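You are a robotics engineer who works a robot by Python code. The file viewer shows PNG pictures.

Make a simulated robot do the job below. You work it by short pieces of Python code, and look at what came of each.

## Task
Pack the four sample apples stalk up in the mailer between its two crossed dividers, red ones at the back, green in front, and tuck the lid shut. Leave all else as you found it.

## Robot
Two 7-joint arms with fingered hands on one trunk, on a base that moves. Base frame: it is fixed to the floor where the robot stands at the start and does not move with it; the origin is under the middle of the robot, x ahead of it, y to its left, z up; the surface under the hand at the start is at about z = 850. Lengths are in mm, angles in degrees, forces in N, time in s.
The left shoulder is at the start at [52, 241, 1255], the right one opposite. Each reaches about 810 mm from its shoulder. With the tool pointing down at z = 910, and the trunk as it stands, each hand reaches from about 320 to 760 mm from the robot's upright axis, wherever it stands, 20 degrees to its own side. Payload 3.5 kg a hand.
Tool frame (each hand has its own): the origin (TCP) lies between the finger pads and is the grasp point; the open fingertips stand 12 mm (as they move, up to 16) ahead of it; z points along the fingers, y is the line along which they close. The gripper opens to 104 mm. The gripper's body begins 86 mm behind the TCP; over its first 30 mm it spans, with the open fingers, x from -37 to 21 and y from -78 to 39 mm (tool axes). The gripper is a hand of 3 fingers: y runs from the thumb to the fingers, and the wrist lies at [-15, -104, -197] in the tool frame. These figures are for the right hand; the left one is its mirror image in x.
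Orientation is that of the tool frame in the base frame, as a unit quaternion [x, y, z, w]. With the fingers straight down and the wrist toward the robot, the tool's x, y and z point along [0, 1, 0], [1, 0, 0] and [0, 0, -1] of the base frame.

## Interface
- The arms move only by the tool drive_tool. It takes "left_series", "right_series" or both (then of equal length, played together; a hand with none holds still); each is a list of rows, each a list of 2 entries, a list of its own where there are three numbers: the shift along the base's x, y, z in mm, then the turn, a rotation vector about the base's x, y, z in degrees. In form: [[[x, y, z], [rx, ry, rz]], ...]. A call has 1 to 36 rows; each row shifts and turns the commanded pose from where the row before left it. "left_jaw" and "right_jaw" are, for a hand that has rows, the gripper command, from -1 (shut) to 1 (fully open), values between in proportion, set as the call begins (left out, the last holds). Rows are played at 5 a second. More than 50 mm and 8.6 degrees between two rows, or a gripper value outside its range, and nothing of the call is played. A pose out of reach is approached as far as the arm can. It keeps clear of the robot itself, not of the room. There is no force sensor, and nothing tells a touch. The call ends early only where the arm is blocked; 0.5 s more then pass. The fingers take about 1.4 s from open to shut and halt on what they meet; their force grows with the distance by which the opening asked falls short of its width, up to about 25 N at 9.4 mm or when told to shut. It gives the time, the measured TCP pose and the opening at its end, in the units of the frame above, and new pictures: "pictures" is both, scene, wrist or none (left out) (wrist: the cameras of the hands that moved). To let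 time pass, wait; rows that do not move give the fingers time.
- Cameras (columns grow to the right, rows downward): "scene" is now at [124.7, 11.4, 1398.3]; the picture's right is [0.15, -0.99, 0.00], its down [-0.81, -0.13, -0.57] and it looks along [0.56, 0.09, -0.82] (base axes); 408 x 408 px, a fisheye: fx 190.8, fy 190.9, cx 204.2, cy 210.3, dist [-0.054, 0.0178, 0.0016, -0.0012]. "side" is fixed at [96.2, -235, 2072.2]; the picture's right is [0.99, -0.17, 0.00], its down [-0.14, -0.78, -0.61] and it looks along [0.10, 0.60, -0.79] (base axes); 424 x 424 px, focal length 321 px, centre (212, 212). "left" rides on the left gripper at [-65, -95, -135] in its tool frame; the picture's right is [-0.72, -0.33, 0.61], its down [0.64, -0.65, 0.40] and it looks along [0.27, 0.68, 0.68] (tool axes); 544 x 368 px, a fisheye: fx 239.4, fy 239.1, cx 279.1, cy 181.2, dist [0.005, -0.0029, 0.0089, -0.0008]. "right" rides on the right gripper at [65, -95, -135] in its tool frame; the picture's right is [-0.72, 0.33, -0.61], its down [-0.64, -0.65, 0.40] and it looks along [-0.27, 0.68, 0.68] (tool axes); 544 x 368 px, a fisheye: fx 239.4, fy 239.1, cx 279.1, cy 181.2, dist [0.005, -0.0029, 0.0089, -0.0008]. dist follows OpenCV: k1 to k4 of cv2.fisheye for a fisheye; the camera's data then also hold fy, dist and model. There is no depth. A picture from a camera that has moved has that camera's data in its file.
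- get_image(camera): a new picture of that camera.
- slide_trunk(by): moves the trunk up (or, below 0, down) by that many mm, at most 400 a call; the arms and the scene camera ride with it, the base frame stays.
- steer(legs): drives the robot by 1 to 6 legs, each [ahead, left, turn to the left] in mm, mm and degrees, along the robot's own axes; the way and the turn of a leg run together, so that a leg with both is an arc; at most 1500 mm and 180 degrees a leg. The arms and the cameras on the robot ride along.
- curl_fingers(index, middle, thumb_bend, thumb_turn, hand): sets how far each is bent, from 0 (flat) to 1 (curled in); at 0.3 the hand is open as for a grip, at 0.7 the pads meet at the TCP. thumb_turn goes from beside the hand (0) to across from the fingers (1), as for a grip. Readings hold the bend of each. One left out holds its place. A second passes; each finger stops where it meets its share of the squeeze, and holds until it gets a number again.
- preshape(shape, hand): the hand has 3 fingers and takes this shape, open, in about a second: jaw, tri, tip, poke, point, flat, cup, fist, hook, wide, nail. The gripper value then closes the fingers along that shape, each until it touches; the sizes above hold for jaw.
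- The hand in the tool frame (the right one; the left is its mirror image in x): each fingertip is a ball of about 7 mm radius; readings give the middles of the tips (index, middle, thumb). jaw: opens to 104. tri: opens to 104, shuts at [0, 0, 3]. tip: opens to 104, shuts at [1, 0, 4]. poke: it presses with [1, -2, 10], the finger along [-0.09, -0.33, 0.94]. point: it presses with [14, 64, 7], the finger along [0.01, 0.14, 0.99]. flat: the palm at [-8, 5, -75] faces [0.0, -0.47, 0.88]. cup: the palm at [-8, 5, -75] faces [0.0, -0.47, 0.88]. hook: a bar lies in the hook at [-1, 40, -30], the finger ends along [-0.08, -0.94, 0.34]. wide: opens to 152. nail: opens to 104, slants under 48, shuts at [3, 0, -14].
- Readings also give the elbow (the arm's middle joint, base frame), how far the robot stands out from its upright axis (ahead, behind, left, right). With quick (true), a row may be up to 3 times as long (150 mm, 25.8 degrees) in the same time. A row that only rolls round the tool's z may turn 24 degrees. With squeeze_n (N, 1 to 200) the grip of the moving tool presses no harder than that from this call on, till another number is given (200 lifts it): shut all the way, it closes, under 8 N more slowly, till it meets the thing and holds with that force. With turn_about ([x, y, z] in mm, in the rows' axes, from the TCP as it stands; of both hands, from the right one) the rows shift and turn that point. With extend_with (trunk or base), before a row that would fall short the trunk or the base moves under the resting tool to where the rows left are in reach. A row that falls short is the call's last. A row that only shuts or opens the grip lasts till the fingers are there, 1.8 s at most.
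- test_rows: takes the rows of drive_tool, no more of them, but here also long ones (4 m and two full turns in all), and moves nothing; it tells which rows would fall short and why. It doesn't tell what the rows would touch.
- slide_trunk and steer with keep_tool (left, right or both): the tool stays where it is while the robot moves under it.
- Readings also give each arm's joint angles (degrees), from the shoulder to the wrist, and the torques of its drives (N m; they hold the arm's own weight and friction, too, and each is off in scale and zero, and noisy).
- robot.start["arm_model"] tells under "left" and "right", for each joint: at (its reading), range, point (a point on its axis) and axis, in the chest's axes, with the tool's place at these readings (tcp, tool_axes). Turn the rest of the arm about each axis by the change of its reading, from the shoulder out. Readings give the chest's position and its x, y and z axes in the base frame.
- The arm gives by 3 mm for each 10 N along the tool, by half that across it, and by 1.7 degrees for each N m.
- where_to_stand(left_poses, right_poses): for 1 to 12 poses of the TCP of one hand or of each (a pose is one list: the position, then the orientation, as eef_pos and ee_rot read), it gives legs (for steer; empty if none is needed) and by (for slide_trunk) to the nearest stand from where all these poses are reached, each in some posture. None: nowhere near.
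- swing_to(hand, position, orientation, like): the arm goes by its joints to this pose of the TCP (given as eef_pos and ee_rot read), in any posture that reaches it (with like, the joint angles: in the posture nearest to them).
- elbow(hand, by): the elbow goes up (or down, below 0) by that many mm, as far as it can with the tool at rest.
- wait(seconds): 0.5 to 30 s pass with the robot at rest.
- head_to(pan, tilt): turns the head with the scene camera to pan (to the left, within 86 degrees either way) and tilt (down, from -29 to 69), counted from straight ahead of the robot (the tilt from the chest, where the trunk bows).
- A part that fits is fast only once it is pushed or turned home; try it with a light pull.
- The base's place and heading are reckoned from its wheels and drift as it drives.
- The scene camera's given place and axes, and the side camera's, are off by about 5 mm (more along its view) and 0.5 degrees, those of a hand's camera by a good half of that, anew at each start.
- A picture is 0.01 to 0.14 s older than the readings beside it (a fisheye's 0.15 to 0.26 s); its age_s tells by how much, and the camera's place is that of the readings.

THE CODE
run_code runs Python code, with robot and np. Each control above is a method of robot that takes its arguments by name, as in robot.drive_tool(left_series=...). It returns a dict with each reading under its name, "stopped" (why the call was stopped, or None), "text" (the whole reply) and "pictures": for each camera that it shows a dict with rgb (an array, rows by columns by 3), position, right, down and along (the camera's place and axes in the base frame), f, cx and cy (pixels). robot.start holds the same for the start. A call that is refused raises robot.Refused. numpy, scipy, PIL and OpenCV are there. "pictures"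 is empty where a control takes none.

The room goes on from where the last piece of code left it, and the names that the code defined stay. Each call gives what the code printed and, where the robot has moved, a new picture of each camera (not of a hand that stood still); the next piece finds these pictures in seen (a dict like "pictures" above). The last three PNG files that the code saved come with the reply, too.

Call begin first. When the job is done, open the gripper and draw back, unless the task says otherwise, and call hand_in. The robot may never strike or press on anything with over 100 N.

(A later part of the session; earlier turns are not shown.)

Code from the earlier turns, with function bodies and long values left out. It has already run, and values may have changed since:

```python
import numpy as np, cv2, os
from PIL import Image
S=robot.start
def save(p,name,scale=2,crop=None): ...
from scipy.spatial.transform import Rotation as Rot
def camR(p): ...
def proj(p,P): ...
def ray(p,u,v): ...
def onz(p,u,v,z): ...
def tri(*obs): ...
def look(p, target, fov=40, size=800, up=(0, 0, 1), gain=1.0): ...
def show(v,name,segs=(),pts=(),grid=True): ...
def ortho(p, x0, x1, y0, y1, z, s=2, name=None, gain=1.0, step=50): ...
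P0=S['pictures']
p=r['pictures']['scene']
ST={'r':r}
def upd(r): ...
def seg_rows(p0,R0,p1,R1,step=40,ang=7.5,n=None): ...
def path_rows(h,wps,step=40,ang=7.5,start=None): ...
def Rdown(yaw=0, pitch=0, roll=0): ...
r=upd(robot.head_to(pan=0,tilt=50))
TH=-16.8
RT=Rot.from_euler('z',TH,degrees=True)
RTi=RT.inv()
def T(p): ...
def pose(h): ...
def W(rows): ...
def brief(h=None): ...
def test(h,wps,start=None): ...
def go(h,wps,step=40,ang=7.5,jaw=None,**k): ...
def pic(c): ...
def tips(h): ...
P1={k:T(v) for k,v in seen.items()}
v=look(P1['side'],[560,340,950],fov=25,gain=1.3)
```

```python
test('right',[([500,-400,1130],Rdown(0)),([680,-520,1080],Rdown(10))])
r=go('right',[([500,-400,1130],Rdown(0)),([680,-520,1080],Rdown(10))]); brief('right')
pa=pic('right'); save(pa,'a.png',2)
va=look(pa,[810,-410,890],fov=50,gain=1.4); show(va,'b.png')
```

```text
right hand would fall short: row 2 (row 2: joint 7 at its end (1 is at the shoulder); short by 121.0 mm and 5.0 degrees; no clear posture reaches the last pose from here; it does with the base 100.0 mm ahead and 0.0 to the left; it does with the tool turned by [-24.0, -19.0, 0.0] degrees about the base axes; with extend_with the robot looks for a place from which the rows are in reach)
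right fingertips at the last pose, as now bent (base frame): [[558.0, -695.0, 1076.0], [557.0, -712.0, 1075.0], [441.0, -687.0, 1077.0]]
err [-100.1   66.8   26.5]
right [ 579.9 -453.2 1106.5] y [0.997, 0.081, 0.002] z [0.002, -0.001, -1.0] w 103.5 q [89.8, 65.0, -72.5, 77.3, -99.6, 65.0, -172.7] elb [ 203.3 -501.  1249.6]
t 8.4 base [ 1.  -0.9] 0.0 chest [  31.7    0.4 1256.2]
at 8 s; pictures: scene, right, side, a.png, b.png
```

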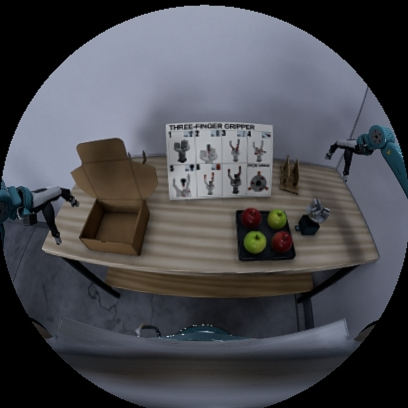

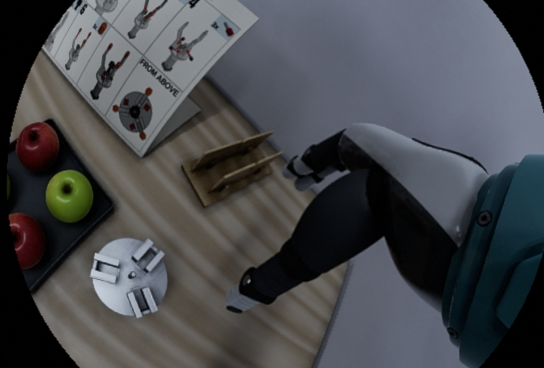

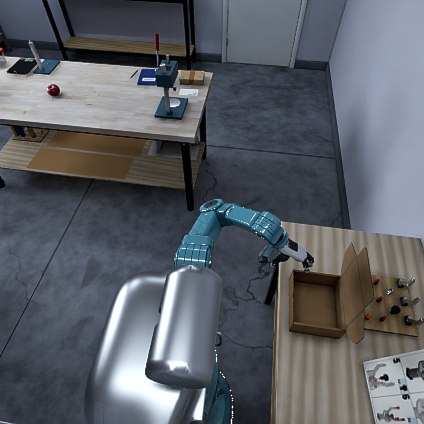

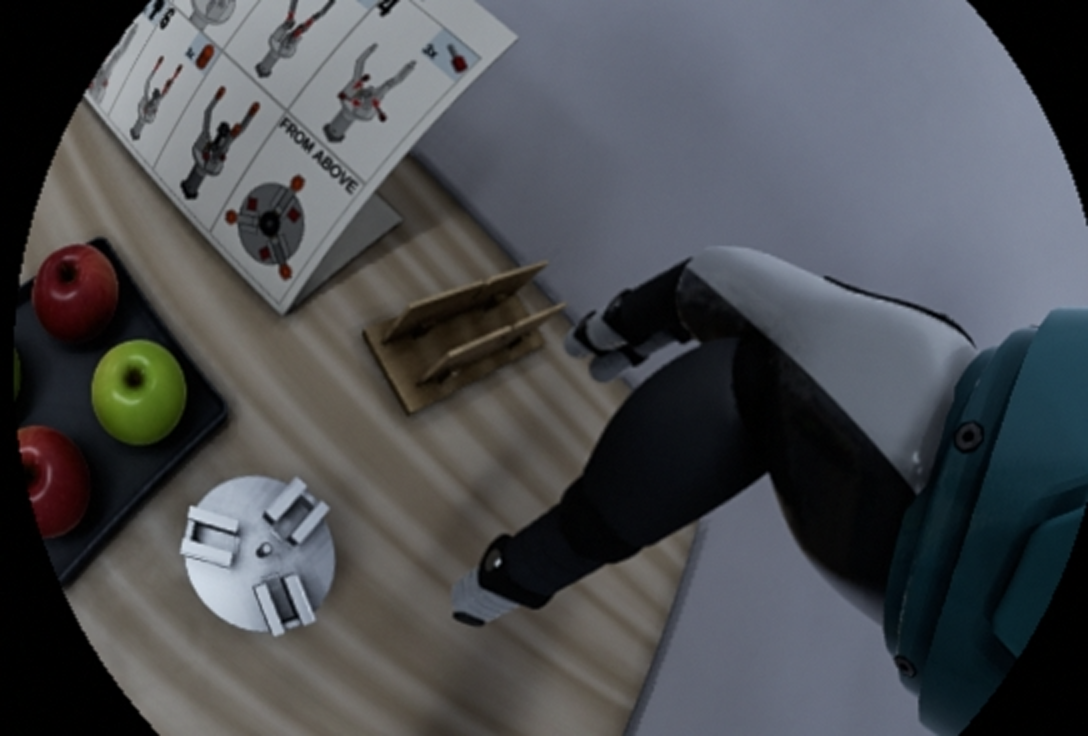

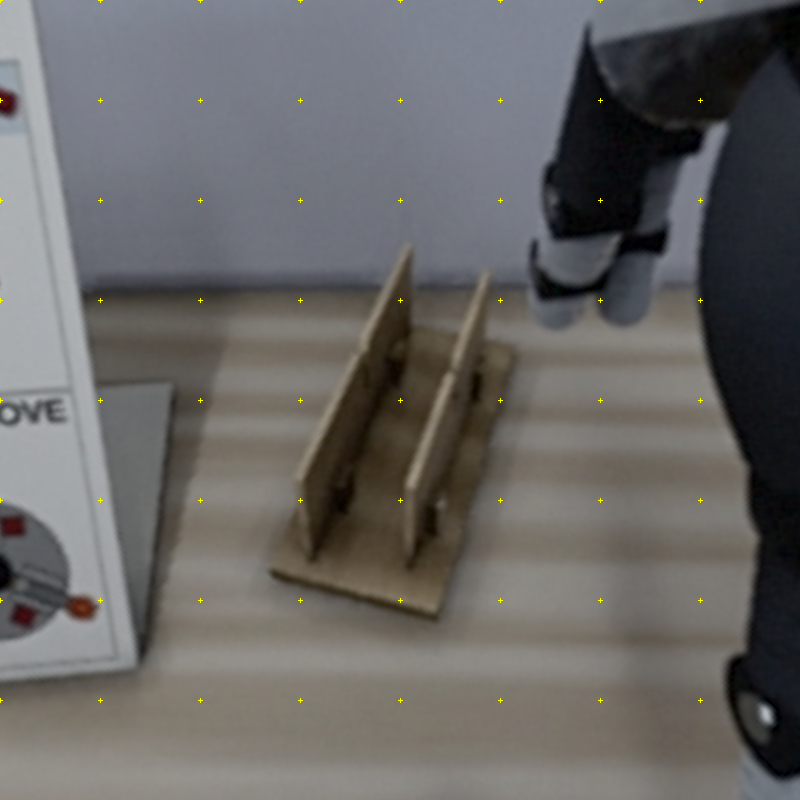

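```python
from scipy.optimize import least_squares
AM=robot.start['arm_model']
def chest():
    r=ST['r']; return RTi.apply(np.array(r['chest position'],float)), RTi.as_matrix()@np.array(r['chest axes'],float).T
def rod(a,t):
    K=np.array([[0,-a[2],a[1]],[a[2],0,-a[0]],[-a[1],a[0],0]]); return np.eye(3)+np.sin(t)*K+(1-np.cos(t))*K@K
_M={h:dict(at=np.array(AM[h]['at']),pt=np.array(AM[h]['point']),ax=np.array(AM[h]['axis'])/np.linalg.norm(AM[h]['axis'],axis=1)[:,None],tcp=np.array(AM[h]['tcp']),R=Rot.from_matrix(np.array(AM[h]['tool_axes']).T).as_matrix(),rng=np.array(AM[h]['range'])) for h in ('left','right')}
def fk(h,q,ch=None):
    m=_M[h]; c,C=chest() if ch is None else ch
    R=np.eye(3); t=np.zeros(3); pts=[]; axs=[]
    for i in range(7):
        pts.append(R@m['pt'][i]+t); axs.append(R@m['ax'][i])
        Ri=rod(m['ax'][i],np.radians(q[i]-m['at'][i]))
        t=R@(m['pt'][i]-Ri@m['pt'][i])+t; R=R@Ri
    return c+C@(R@m['tcp']+t), C@R@m['R'], c+np.array(pts)@C.T, np.array(axs)@C.T
def ik(h,p,R,q0,ch=None,marg=3,it=60):
    m=_M[h]; q=np.array(q0,float); Rm=R.as_matrix(); lo=m['rng'][:,0]+marg; hi=m['rng'][:,1]-marg
    ch=chest() if ch is None else ch
    q=np.clip(q,lo,hi)
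    for i in range(it):
        pp,RR,pts,axs=fk(h,q,ch)
        e=np.r_[p-pp,200*Rot.from_matrix(Rm@RR.T).as_rotvec()]
        if np.linalg.norm(e)<0.3: break
        J=np.vstack([np.cross(axs,pp-pts).T,200*axs.T])
        act=np.ones(7)
        for k in range(3):
            Ja=J*act; dq=Ja.T@np.linalg.solve(Ja@Ja.T+100*np.eye(6),e)
            bad=((q<=lo)&(dq<0))|((q>=hi)&(dq>0))
            if not bad.any(): break
            act[bad]=0
        dq=np.degrees(dq); dq*=min(1,20/(np.abs(dq).max()+1e-9))
        q=np.clip(q+dq,lo,hi)
    return q,np.linalg.norm(e)
def ikall(h,p,R,ch=None,n=40,top=6,pr=True):
    m=_M[h]; rs=np.random.RandomState(0); out=[]; ch=chest() if ch is None else ch
    for i in range(n):
        q,e=ik(h,np.array(p,float),R,rs.uniform(m['rng'][:,0],m['rng'][:,1])*0.8,ch)
        if e<1:
            mg=np.min(np.minimum(q-m['rng'][:,0],m['rng'][:,1]-q)); out.append((mg,q))
    out.sort(key=lambda a:-a[0]); res=[]
    for mg,q in out:
        if all(np.abs(q-q2).max()>25 for _,q2 in res): res.append((mg,q))
    if pr:
        for mg,q in res[:top]: print('  margin %.0f'%mg,np.round(q).astype(int).tolist(),'elbow',fk(h,q,ch)[2][3])
        if not res: print('  none')
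    return res
for h in ('left','right'):
    pp,RR,pts,_=fk(h,ST['r'][h+'_joint angles']); print(h,pp,pose(h)[0],pts[3],pts[5:])
vs=look(P1['scene'],[760,-420,900],fov=25)
for nm,a,b in [('L far top',(408,245),(265,247)),('L near top',(301,482),(333,412)),('R far top',(487,272),(356,240)),('R near top',(412,484),(438,400)),('base nl',(271,575),(305,568)),('base nr',(437,618),(482,545))]:
    print(nm,tri((va,*a),(vs,*b)))
ikall('right',[600,-450,1100],Rdown(0))
ikall('right',[750,-400,940],Rdown(70))
ikall('right',[750,-400,940],Rdown(-110))
ikall('right',[750,-400,940],Rdown(70,0,-30))
```

```text
left [ 354.1  348.5 1094.3] [ 355.   348.2 1095.5] [  81.2  514.1 1126.8] [[ 250.   363.6 1291.7]
 [ 283.   363.6 1247.7]]
right [ 580.7 -452.1 1105.8] [ 579.9 -453.2 1106.5] [ 204.4 -501.8 1248.6] [[ 477.7 -475.5 1302.9]
 [ 510.8 -472.9 1259.1]]
L far top (array([ 894.7, -419.3,  929.6]), [3.4, 3.4])
L near top (array([ 723. , -360.1,  933.9]), [2.6, 2.6])
R far top (array([ 869.6, -463.3,  929.9]), [1.4, 1.4])
R near top (array([ 718.8, -412.3,  927.5]), [2.2, 2.2])
base nl (array([ 722.1, -339.2,  853.7]), [0.3, 0.3])
base nr (array([ 695.2, -424.2,  848.8]), [1.4, 1.4])
  margin 50 [90, 61, -73, 73, 76, -65, 12] elbow [ 221.5 -491.  1246.9]
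  margin 35 [68, 52, -33, 73, 58, -80, 6] elbow [ 239.  -468.1 1185.3]
  margin 23 [61, 38, -6, 73, 37, -92, -5] elbow [ 266.9 -421.3 1141.8]
  margin 20 [79, -1, 55, 73, -30, -95, -51] elbow [ 346.3 -256.5 1185.2]
  margin 19 [-47, 127, 34, 74, 113, -38, 10] elbow [ 221.9 -469.4 1355.8]
  margin 15 [107, -8, 100, 74, 111, 71, 109] elbow [ 348.9 -227.1 1312.4]
  none
  none
  none
at 8 s; pictures: none, as the robot has not moved
```

```python
def WP(p,R): return RT.apply(p).tolist()+(RT*R).as_quat().tolist()
def stand(**k):
    a={h+'_poses':[WP(*x) for x in v] for h,v in k.items()}
    t=robot.where_to_stand(**a); print(t['text'] if isinstance(t,dict) and 'text' in t else t); return t
stand(right=[([800,-390,915],Rdown(71)),([800,-390,1030],Rdown(71))])
stand(right=[([800,-390,915],Rdown(71,0,-30)),([800,-390,1030],Rdown(71,0,-30))])
stand(right=[([800,-390,915],Rdown(71,0,30)),([800,-390,1030],Rdown(71,0,30))])
print(Rdown(71,0,30).as_matrix().round(2).tolist())
for h in ('right',):
    m=_M[h]; print(np.linalg.norm(m['pt'][3]-m['pt'][1]),np.linalg.norm(m['pt'][5]-m['pt'][3]))
ps=pic('scene'); v=look(ps,[300,0,400],fov=100,gain=1.6,up=(1,0,0)); show(v,'a.png')
ps2=pic('side'); v=look(ps2,[250,0,500],fov=60,gain=1.4,up=(0,1,0)); show(v,'b.png')
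```

```text
legs: [[150.0, -225.0, 0.0], [0.0, 0.0, 30.0]]
by: -100.0
legs: [[150.0, -150.0, 0.0]]
by: -100.0
legs: [[150.0, -300.0, 0.0], [0.0, 0.0, 60.0]]
by: -100.0
[[-0.82, 0.33, -0.47], [0.28, 0.95, 0.16], [0.5, -0.0, -0.87]]
302.97990032343733 279.9129507543372
at 8 s; pictures: scene, side, a.png, b.png
```

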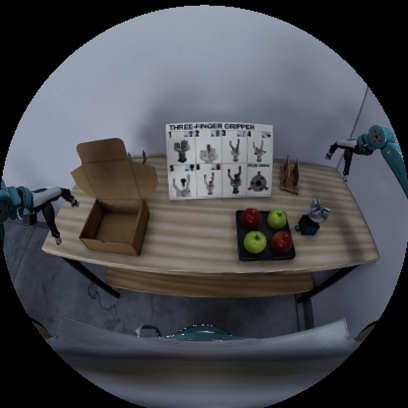

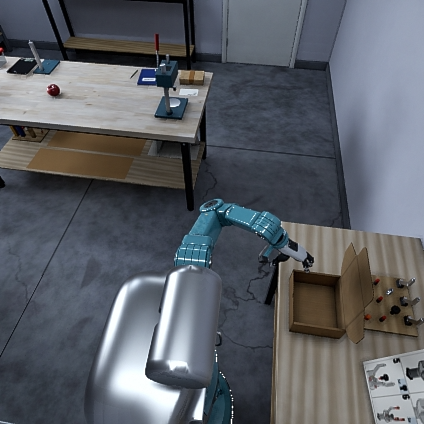

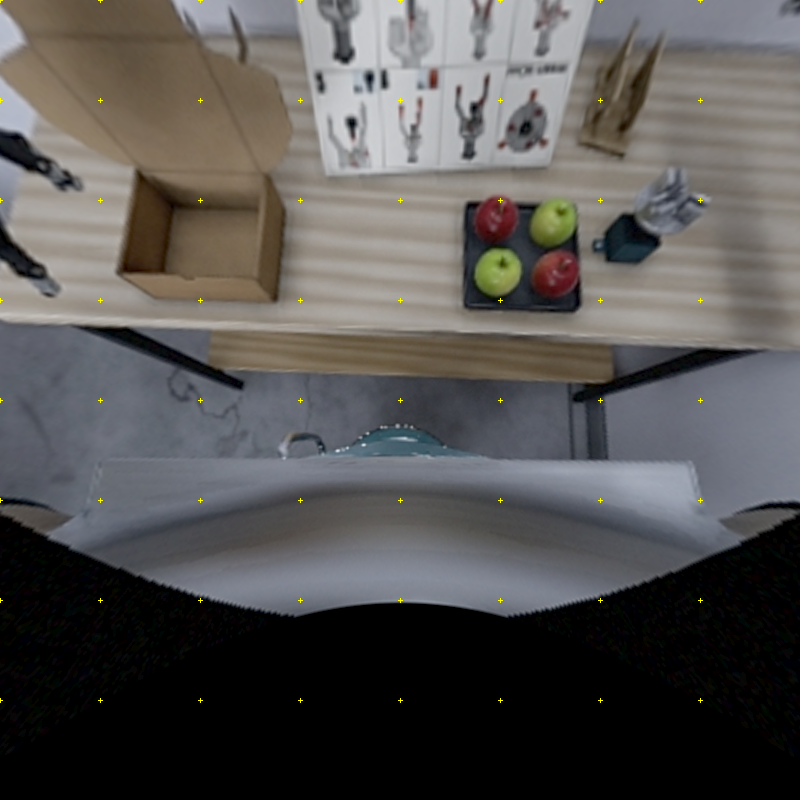

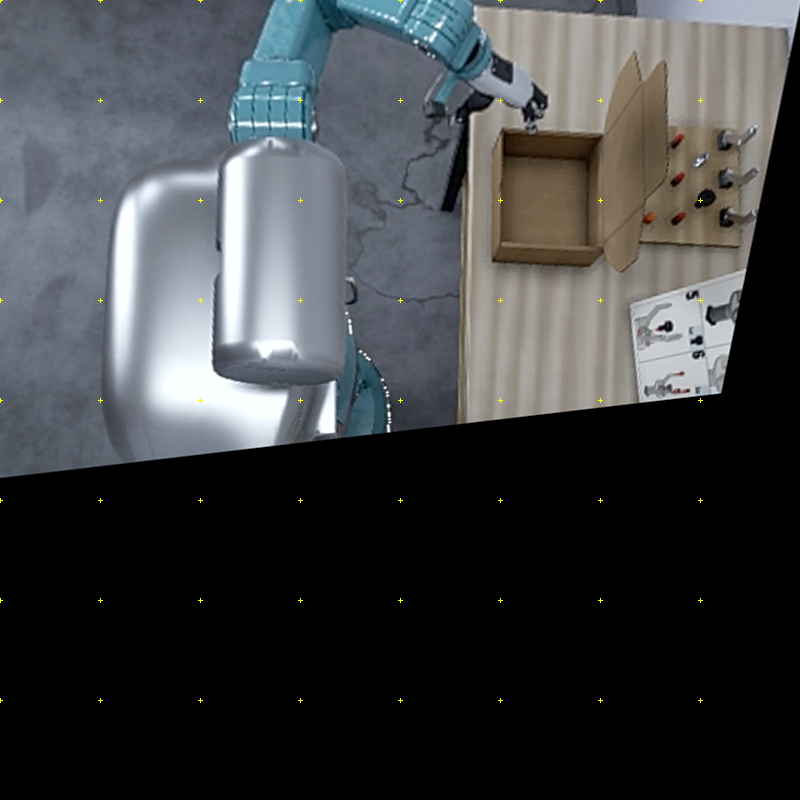

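```python
v1=look(ps,[300,0,400],fov=100,up=(1,0,0)); v2=look(ps2,[250,0,500],fov=60,up=(0,1,0))
print('nose',tri((v1,400,425),(v2,389,410)))
print('wheel',tri((v1,302,433),(v2,357,291)))
print('leg foot L',onz(v1,242,386,0),onz(v2,447,210,0),'leg foot R',onz(v1,576,398,0))
for z in (150,200,250,300,350): print(z,onz(v1,210,366,z),onz(v1,612,382,z))
for z in (100,300,500,700): print(z,onz(v1,400,425,z),onz(v2,389,410,z))
print(ST['r']['stands out'])
```

```text
nose (array([233.6,  -0.1, 292.5]), [0.3, 0.3])
wheel (array([ 153.4,   90.4, 1083.5]), [3.0, 3.0])
leg foot L [427.8 675.3   0. ] [426.4 664.9   0. ] leg foot R [ 375.8 -747.7    0. ]
150 [474.9 732.8 150. ] [ 411.8 -810.9  150. ]
200 [461.2 703.6 200. ] [ 400.6 -778.6  200. ]
250 [447.5 674.4 250. ] [ 389.4 -746.3  250. ]
300 [433.9 645.2 300. ] [ 378.3 -714.   300. ]
350 [420.2 616.  350. ] [ 367.1 -681.7  350. ]
100 [251.7   0.  100. ] [241.3  21.1 100. ]
300 [233.2   0.  300. ] [233.1  -1.1 300. ]
500 [214.8  -0.  500. ] [224.8 -23.2 500. ]
700 [196.3  -0.  700. ] [216.6 -45.3 700. ]
[658.0, 240.0, 591.0, 567.0]
at 8 s; pictures: none, as the robot has not moved
```

```python
def swing(h,p,R,like=None):
    w=WP(np.array(p,float),R); k={} if like is None else dict(like=[float(x) for x in like])
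    r=upd(robot.swing_to(hand=h,position=w[:3],orientation=w[3:],**k)); brief(h); return r
go('right',[([480,-400,1160],Rdown(0))]); brief('right')
res=ikall('right',[480,-420,1160],Rdown(30))
```

```text
right [ 480.7 -400.5 1161.4] y [1.0, -0.002, 0.002] z [0.002, 0.003, -1.0] w 103.4 q [93.9, 78.7, -68.5, 109.7, -102.2, 77.2, -148.9] elb [ 137.8 -532.6 1260.3]
t 9.7 base [ 1.  -0.9] 0.0 chest [  31.8    0.5 1256.1]
  margin 44 [105, 79, -82, 95, 102, -71, -14] elbow [ 134.3 -530.9 1272.5]
  margin 36 [-16, 111, 22, 95, 123, -54, -22] elbow [ 119.1 -517.6 1355.2]
  margin 30 [-36, 103, 51, 95, 111, -63, -17] elbow [ 124.6 -528.7 1310.3]
  margin 25 [57, 67, -18, 95, 86, -90, -13] elbow [ 168.4 -514.  1198.5]
  margin 13 [-9, 128, -1, 95, 151, -41, -40] elbow [ 125.4 -479.2 1425.1]
  margin 11 [150, 6, 136, 95, 67, 61, 73] elbow [ 241.4 -290.9 1485.1]
at 10 s; pictures: scene, right, side
```

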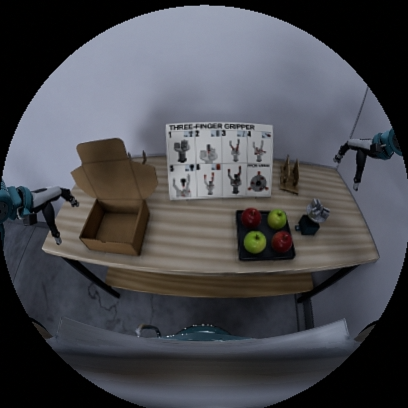

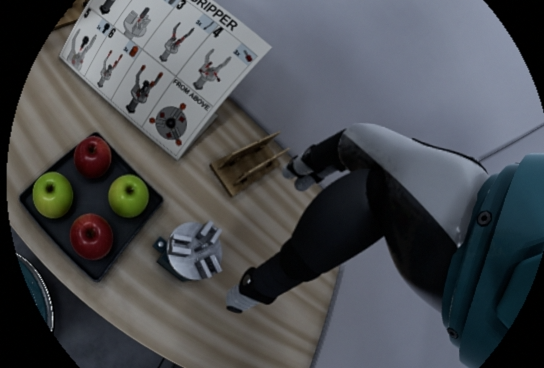

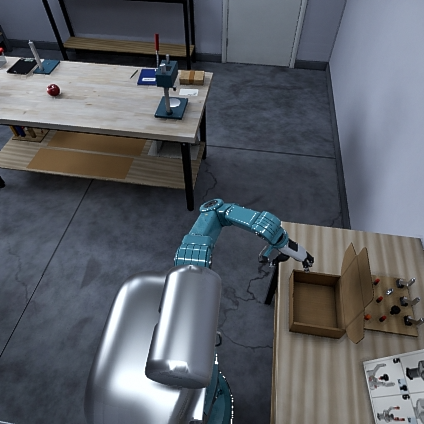

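```python
q0=np.array(ST['r']['right_joint angles']); q1,e=ik('right',np.array([480,-420,1160.]),Rdown(30),[90,75,-60,95,95,-75,-14]); print(q1,e)
for s in np.linspace(0,1,7): print(fk('right',q0+(q1-q0)*s)[0])
swing('right',[480,-420,1160],Rdown(30),q1)
PB={k:pic(k) for k in ('scene','left','side')}
```

```text
[ 87.3  78.1 -61.   94.6  98.6 -75.2 -13.3] 0.010318456577364264
[ 479.  -399.5 1159.9]
[ 491.7 -266.7 1248.6]
[ 518.  -263.3 1398.6]
[ 571.3 -381.7 1467.4]
[ 610.  -498.9 1388.5]
[ 582.2 -506.7 1240.9]
[ 480. -420. 1160.]
right [ 480.9 -420.6 1159.4] y [0.867, 0.498, 0.002] z [-0.0, 0.004, -1.0] w 103.4 q [88.7, 78.6, -62.6, 94.9, 99.2, -74.9, -13.2] elb [ 139.6 -531.4 1257.6]
t 14.5 base [ 1.  -0.9] 0.0 chest [  33.1    0.6 1254. ]
at 15 s; pictures: scene, right, side
```

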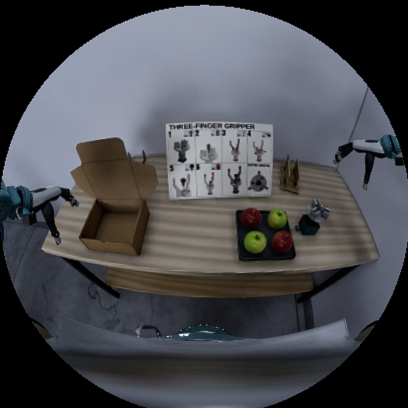

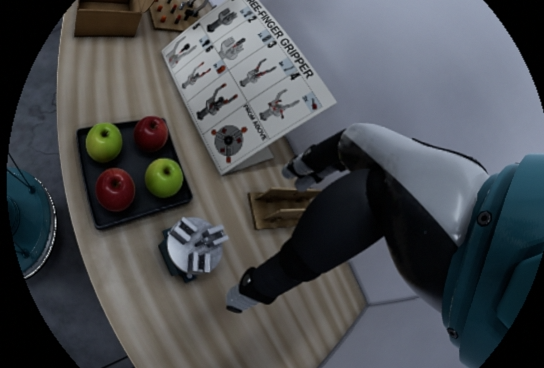

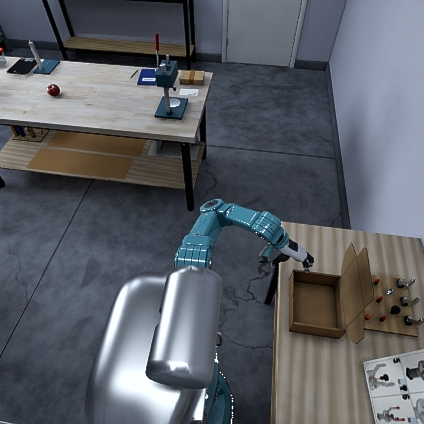

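```python
go('left',[([380,380,1200],Rdown(0))]); 
go('right',[([440,-340,1220],Rdown(30))]); 
r=upd(robot.steer(legs=[[100,-170,0]])); brief()
r=upd(robot.slide_trunk(by=-100)); brief(); print(r['chest axes'],r['trunk travel left (down, up)'],r['stands out'])
ikall('right',[800,-390,915],Rdown(71))
ikall('right',[800,-390,1030],Rdown(71))
```

```text
err [ 1.7 -1.   0. ]
left [ 483.7  201.3 1199.4] y [1.0, -0.003, -0.003] z [-0.003, -0.0, -1.0] w 103.5 q [35.7, 88.4, 2.6, 128.0, 86.5, -88.0, 37.9] elb [ 182.7  368.9 1262.8]
right [ 539.7 -519.4 1219.8] y [0.869, 0.496, -0.002] z [0.0, -0.004, -1.0] w 103.4 q [90.8, 74.7, -51.9, 109.5, 96.4, -85.5, 6.5] elb [ 256.7 -705.  1265. ]
t 19.4 base [  99.  -177.7] -0.1 chest [ 133.8 -177.8 1256.7]
left [ 482.1  200.7 1100.7] y [1.0, -0.001, -0.007] z [-0.007, -0.002, -1.0] w 103.5 q [30.0, 77.6, 22.6, 132.3, 84.9, -102.2, 37.6] elb [ 225.2  360.7 1111.6]
right [ 539.2 -518.8 1121.5] y [0.869, 0.494, 0.003] z [0.007, -0.005, -1.0] w 103.4 q [73.8, 72.8, -24.0, 115.1, 94.2, -93.7, 9.3] elb [ 282.4 -703.4 1136.1]
t 21.1 base [  99.  -177.9] -0.1 chest [ 160.5 -176.3 1158.6]
[[0.9428, -0.2878, -0.168], [0.292, 0.9564, 0.0], [0.1607, -0.049, 0.9858]] [-251.0, 503.0] [515.0, 240.0, 609.0, 598.0]
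  none
  none
at 21 s; pictures: scene, right, left, side
```

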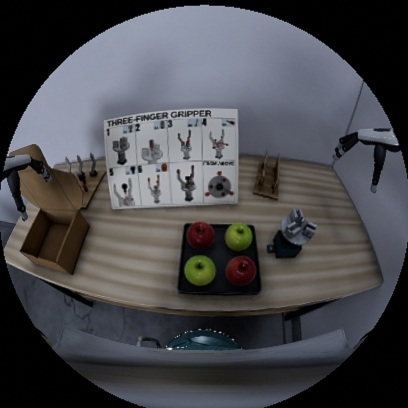

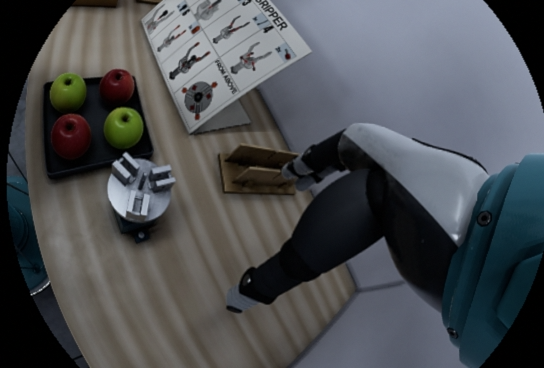

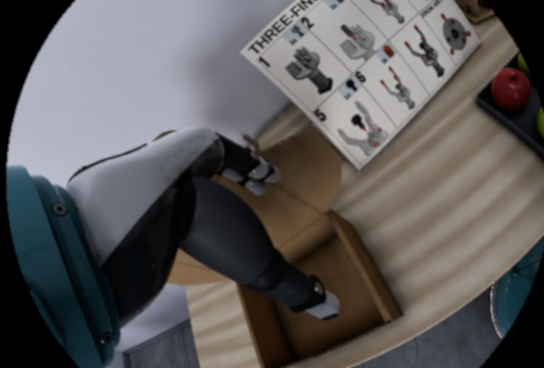

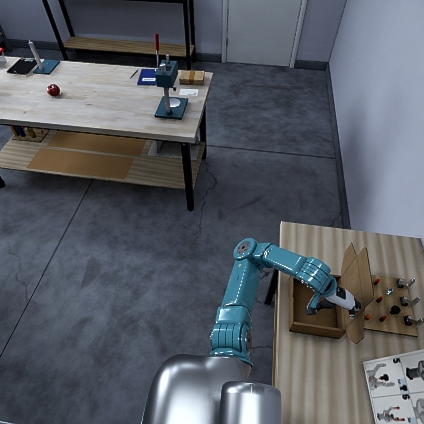

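```python
P2={k:pic(k) for k in ('scene','right')}
ortho(P2['scene'],300,1050,-900,300,850,s=1,name='a.png',gain=1.3,step=100)
ortho(P2['right'],300,1050,-900,300,850,s=1,name='b.png',gain=1.3,step=100)
print('poster top right',tri((P2['scene'],238,109),(P2['right'],311,52),(pa,259,18)))
print('poster bot right',tri((P2['scene'],237,202),(P2['right'],190,133),(pa,142,156)))
```

```text
poster top right (array([ 815.3, -278.2, 1119.3]), [1.3, 3.7, 4.8])
poster bot right (array([ 674.9, -282.8,  861.2]), [0.9, 2.7, 3.4])
at 21 s; pictures: a.png, b.png
```

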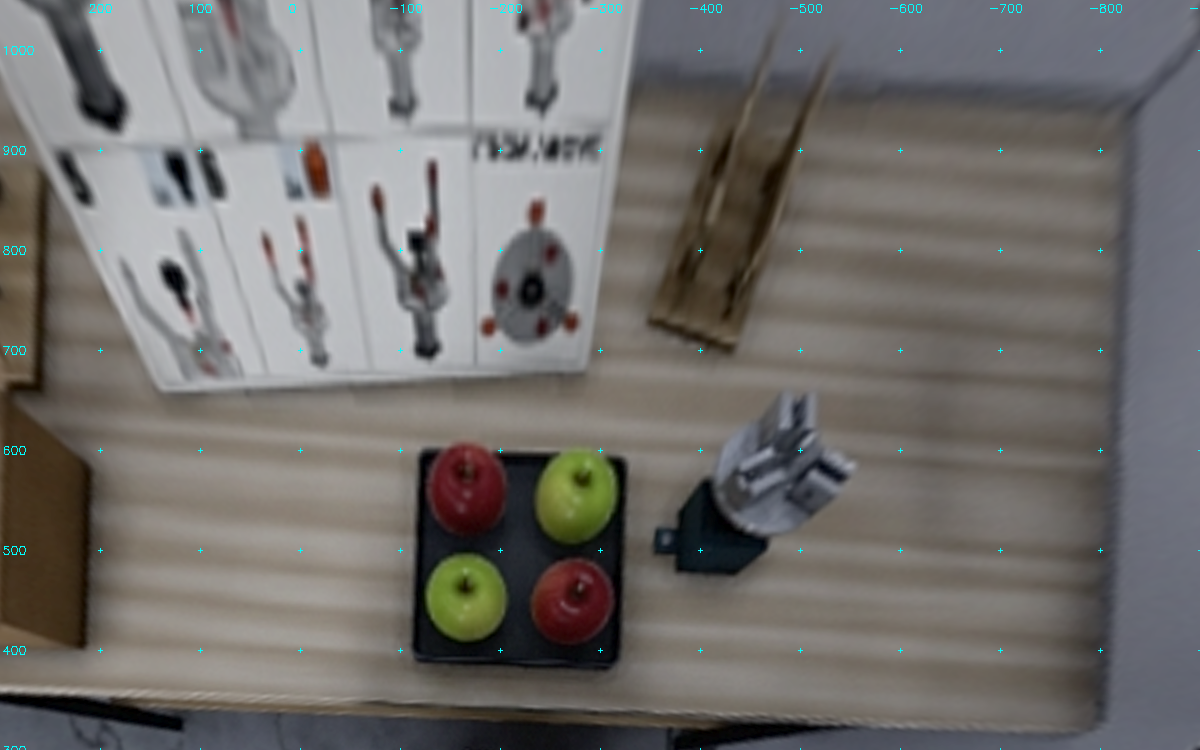

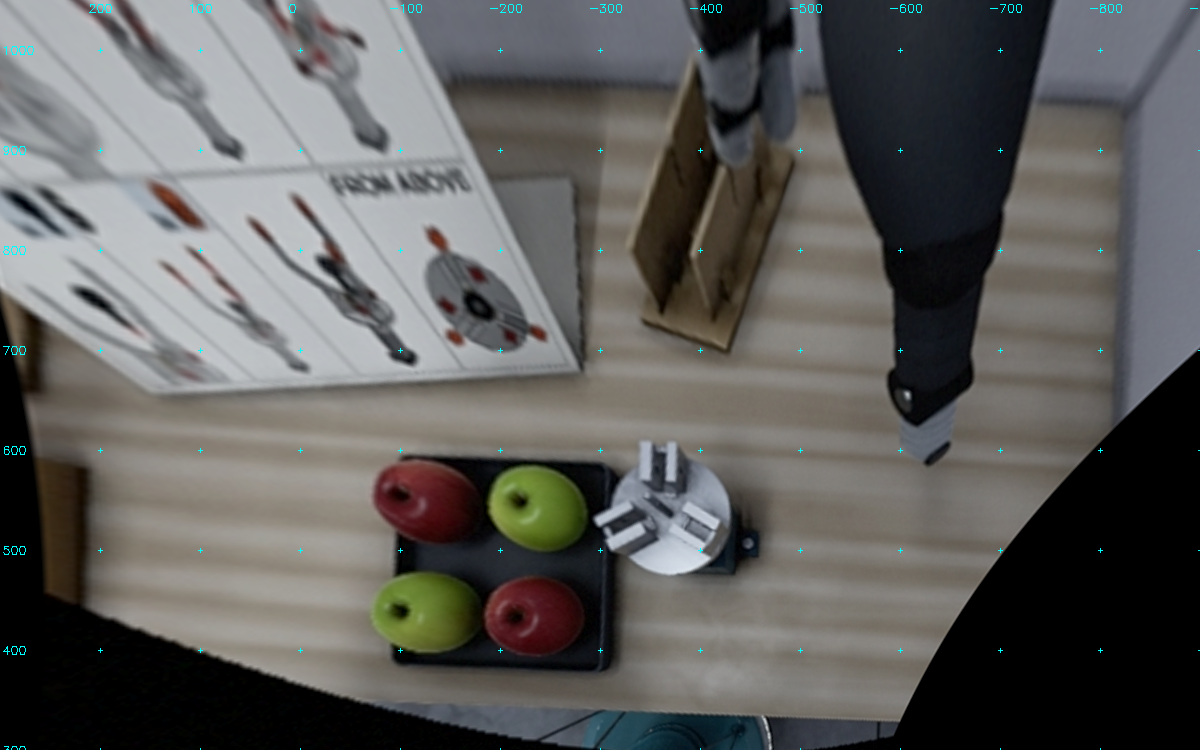

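```python
def qnow(h): return np.array(ST['r'][h+'_joint angles'],float)
def sim(h,wps,pr=True):
    p,R=pose(h); q=qnow(h); ch=chest()
    for w in wps:
        p1=np.array(w[0],float); R1=w[1] if w[1] is not None else R
        rv=(R1*R.inv()).as_rotvec(); emax=0
        for s in np.linspace(0,1,9)[1:]:
            q,e=ik(h,p+(p1-p)*s,Rot.from_rotvec(rv*s)*R,q,ch); emax=max(emax,e)
        pts=fk(h,q,ch)[2]
        if pr: print('  q',np.round(q).astype(int).tolist(),'e %.1f'%emax,'elb',pts[3],'wrist',pts[5])
        p,R=p1,R1
    return q
wp=[([680,-560,1100],Rdown(20,15)),([790,-580,1010],Rdown(15,30))]
sim('right',wp); test('right',wp)
```

```text
q [70, 63, -27, 96, 77, -74, 1] e 0.0 elb [ 319.1 -680.8 1103.8] wrist [ 542.5 -626.2 1263.5]
  q [59, 52, -27, 78, 70, -44, -12] e 0.0 elb [ 343.8 -647.  1046.3] wrist [ 611.3 -643.6 1128.6]
every row is in reach
right fingertips at the last pose, as now bent (base frame): [[640.0, -780.0, 1035.0], [641.0, -797.0, 1035.0], [538.0, -783.0, 978.0]]
at 21 s; pictures: scene, side
```

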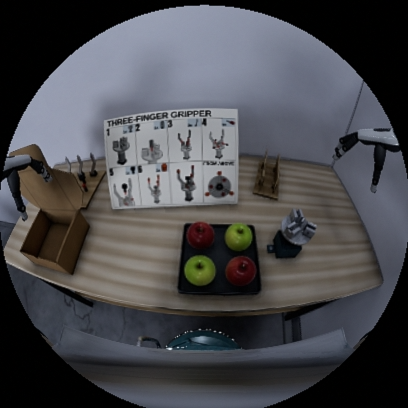

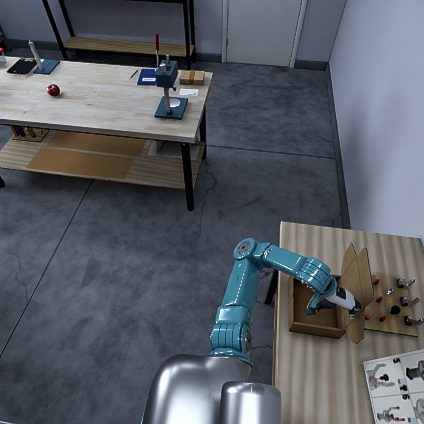

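```python
go('right',wp); brief('right')
pb=pic('right'); vb=look(pb,[800,-410,895],fov=55,size=1000,gain=1.5); show(vb,'a.png')
```

```text
right [ 789.1 -580.  1009.7] y [0.839, 0.226, 0.495] z [0.478, 0.128, -0.869] w 103.4 q [58.2, 51.7, -25.5, 78.0, 69.8, -45.0, -12.1] elb [ 341.7 -649.5 1044.7]
t 23.2 base [  99.  -177.9] -0.1 chest [ 160.7 -176.3 1158.5]
at 23 s; pictures: scene, right, side, a.png
```

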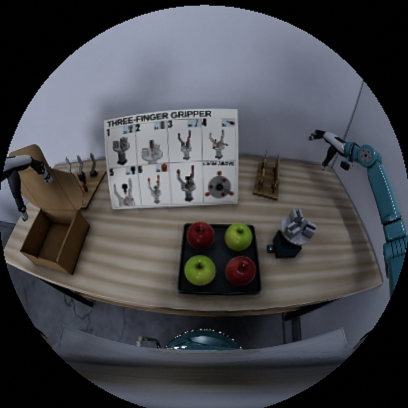

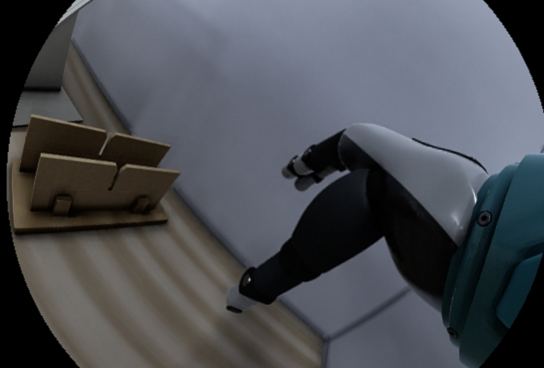

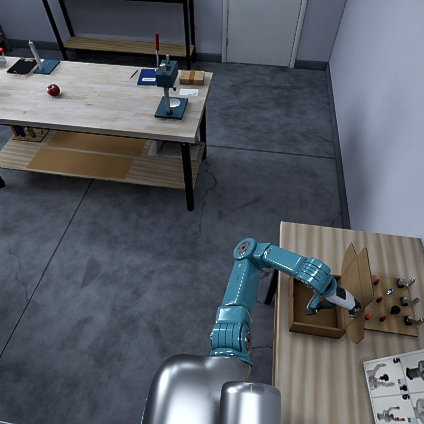

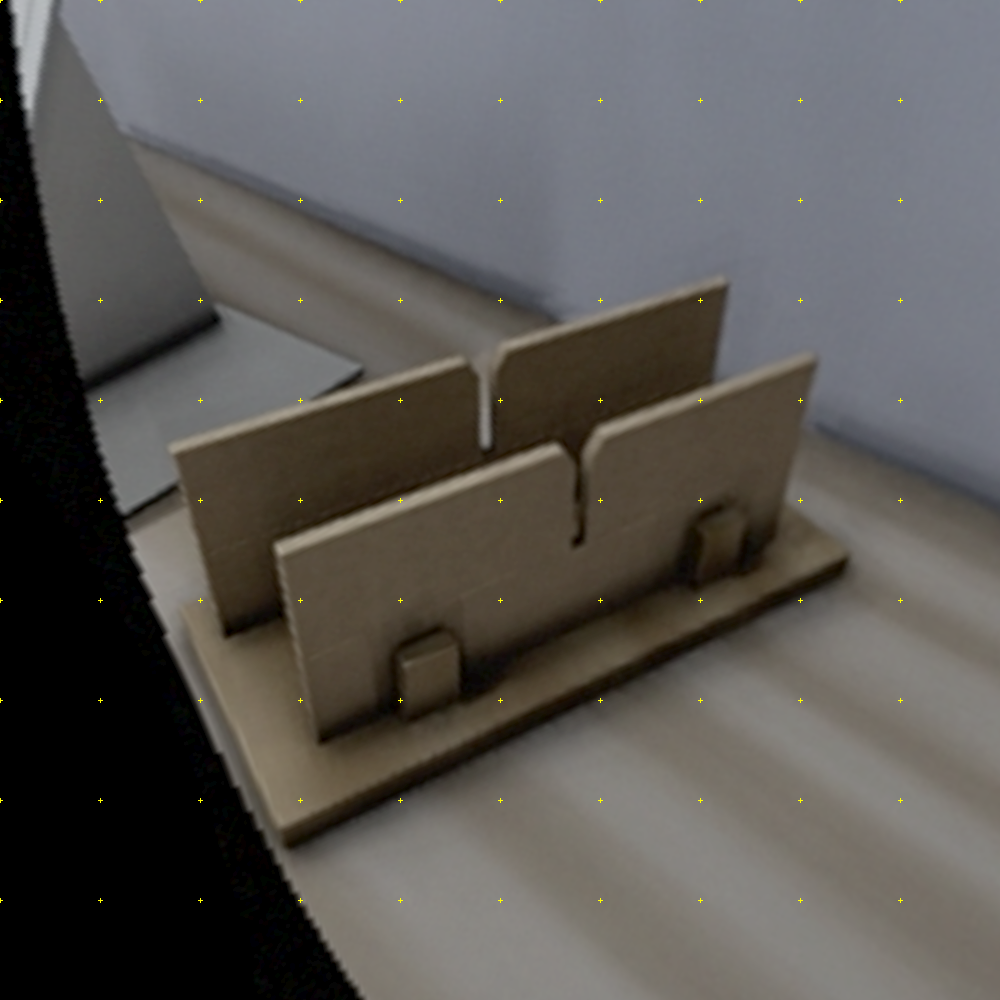

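```python
def hpic(h):
    p=pic(h); p['tool']=pose(h); return p
CAL=[hpic('right')]
views=[([740,-520,1040],Rdown(-5,15)),([690,-450,1060],Rdown(-30,5)),([650,-330,1080],Rdown(-45,0)),([600,-300,1080],Rdown(-10,10)),([620,-420,1080],Rdown(40,0,-15)),([680,-500,1060],Rdown(25,0,-10))]
sim('right',views); test('right',views)
```

```text
  q [67, 48, -33, 98, 40, -79, 32] e 0.0 elb [ 372.2 -631.4 1061.9] wrist [ 587.4 -521.9 1203.6]
  q [83, 38, -48, 102, 36, -112, 65] e 0.0 elb [ 425.2 -585.7 1100.5] wrist [ 577.5 -402.5 1247.5]
  q [115, 25, -87, 96, 70, -112, 108] e 0.0 elb [ 453.7 -519.7 1233.4] wrist [ 565.6 -266.9 1277.3]
  q [116, 35, -87, 124, 61, -99, 94] e 0.0 elb [ 430.9 -568.1 1231.4] wrist [ 462.5 -291.1 1256.2]
  q [115, 61, -85, 115, 82, -71, 12] e 0.0 elb [ 343.5 -667.2 1202.9] wrist [ 516.6 -459.2 1274.5]
  q [112, 61, -87, 98, 81, -68, 10] e 0.0 elb [ 344.7 -668.3 1192. ] wrist [ 577.2 -526.6 1256.9]
every row is in reach
right fingertips at the last pose, as now bent (base frame): [[563.0, -663.0, 1055.0], [567.0, -679.0, 1057.0], [448.0, -685.0, 1057.0]]
at 23 s; pictures: scene, side
```

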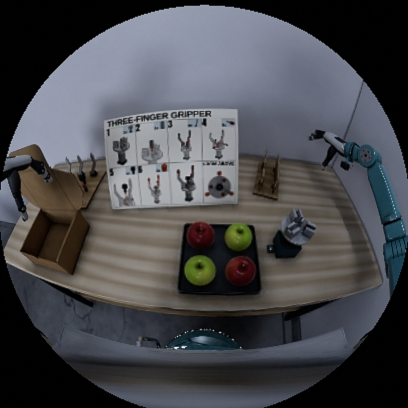

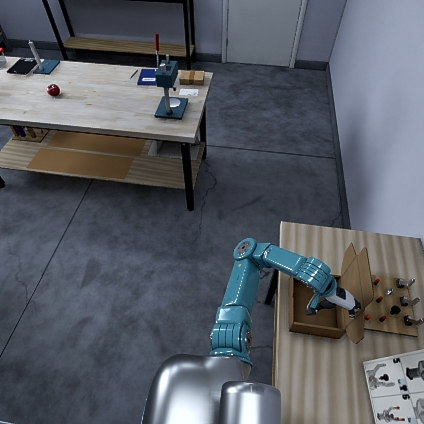

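```python
for w in views:
    go('right',[w]); upd(robot.wait(seconds=0.5)); CAL.append(hpic('right'))
brief('right')
def mosaic(ims,name,cols=2,scale=1.0):
    ims=[i['rgb'] if isinstance(i,dict) else i for i in ims]
    while len(ims)%cols: ims.append(np.zeros_like(ims[0]))
    m=np.vstack([np.hstack(ims[i:i+cols]) for i in range(0,len(ims),cols)])
    if scale!=1: m=cv2.resize(m,None,fx=scale,fy=scale,interpolation=cv2.INTER_CUBIC)
    Image.fromarray(m).save(name)
mosaic(CAL[1:],'a.png',cols=3)
for p in CAL:
    t,R=p['tool']; print(R.inv().apply(p['position']-t),np.round(R.inv().apply(p['along']),4).tolist(),np.round(R.inv().apply(p['right']),4).tolist())
```

```text
err [ 0.3  2.6 -2.3]
right [ 680.  -498.5 1057.5] y [0.908, 0.418, -0.008] z [0.067, -0.166, -0.984] w 103.4 q [114.3, 60.9, -91.7, 98.0, 81.6, -66.3, 11.5] elb [ 343.4 -666.2 1201.3]
t 35.9 base [  99.  -177.9] -0.1 chest [ 159.1 -177.1 1162.5]
[  65.5  -96.9 -134.8] [-0.2697, 0.6852, 0.6767] [-0.7187, 0.3245, -0.6148]
[  65.8  -95.6 -136.1] [-0.2694, 0.6845, 0.6774] [-0.7184, 0.3255, -0.6148]
[  64.6  -95.  -133.7] [-0.2665, 0.684, 0.6789] [-0.7214, 0.3255, -0.6112]
[  64.4  -95.4 -135.9] [-0.2679, 0.6837, 0.6789] [-0.7195, 0.3267, -0.6127]
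[  65.1  -96.7 -135. ] [-0.2699, 0.6842, 0.6775] [-0.7187, 0.325, -0.6145]
[  65.4  -95.  -134.3] [-0.2709, 0.6828, 0.6786] [-0.7177, 0.3265, -0.615]
[  65.7  -95.4 -135.7] [-0.268, 0.6835, 0.679] [-0.7193, 0.3269, -0.6131]
at 36 s; pictures: scene, right, side, a.png
```

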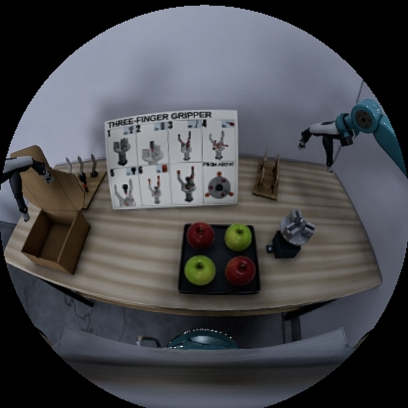

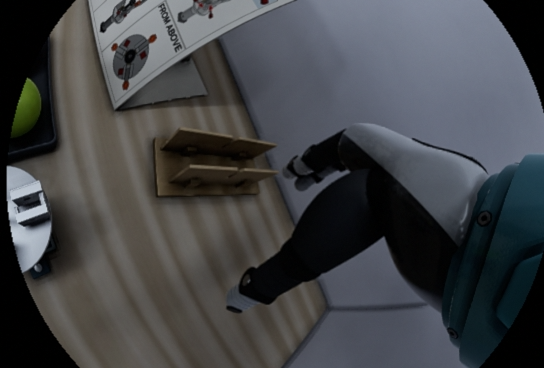

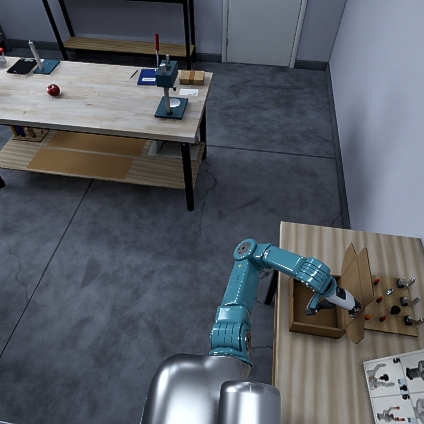

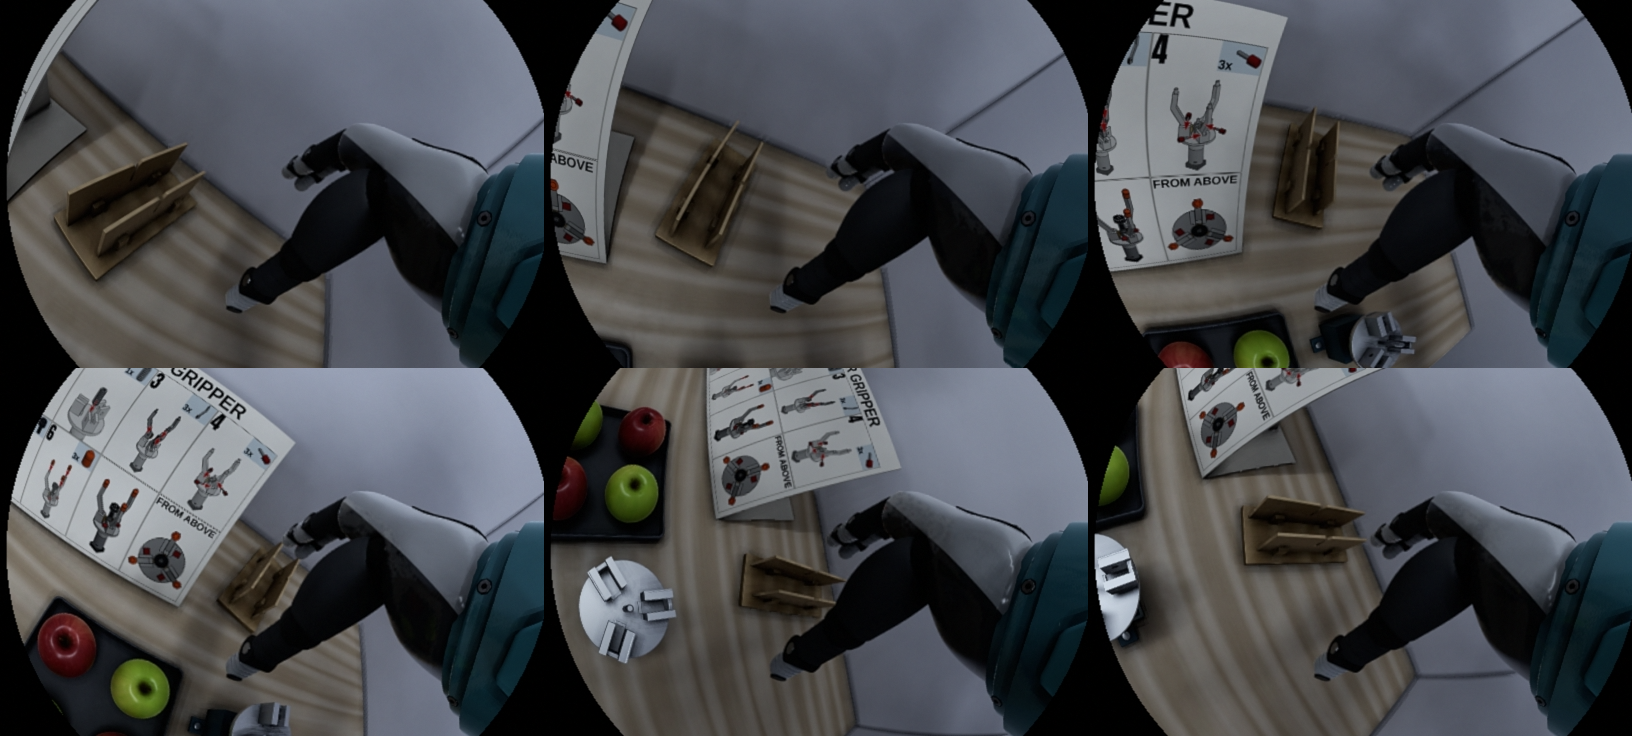

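```python
VC=[]
for p in CAL:
    d=np.linalg.norm(p['position']-[800,-415,895]); VC.append(look(p,[800,-415,895],fov=2*np.degrees(np.arctan(125/d)),size=700,gain=1.5))
def gridim(v):
    im=v['rgb'].copy()
    for x in range(0,im.shape[1],100):
        for y in range(0,im.shape[0],100): cv2.drawMarker(im,(x,y),(255,255,0),cv2.MARKER_CROSS,5,1)
    return im
mosaic([gridim(v) for v in VC[0:2]],'a.png');mosaic([gridim(v) for v in VC[2:4]],'b.png');mosaic([gridim(v) for v in VC[5:7]],'c.png')
```

```text
at 36 s; pictures: a.png, b.png, c.png
```

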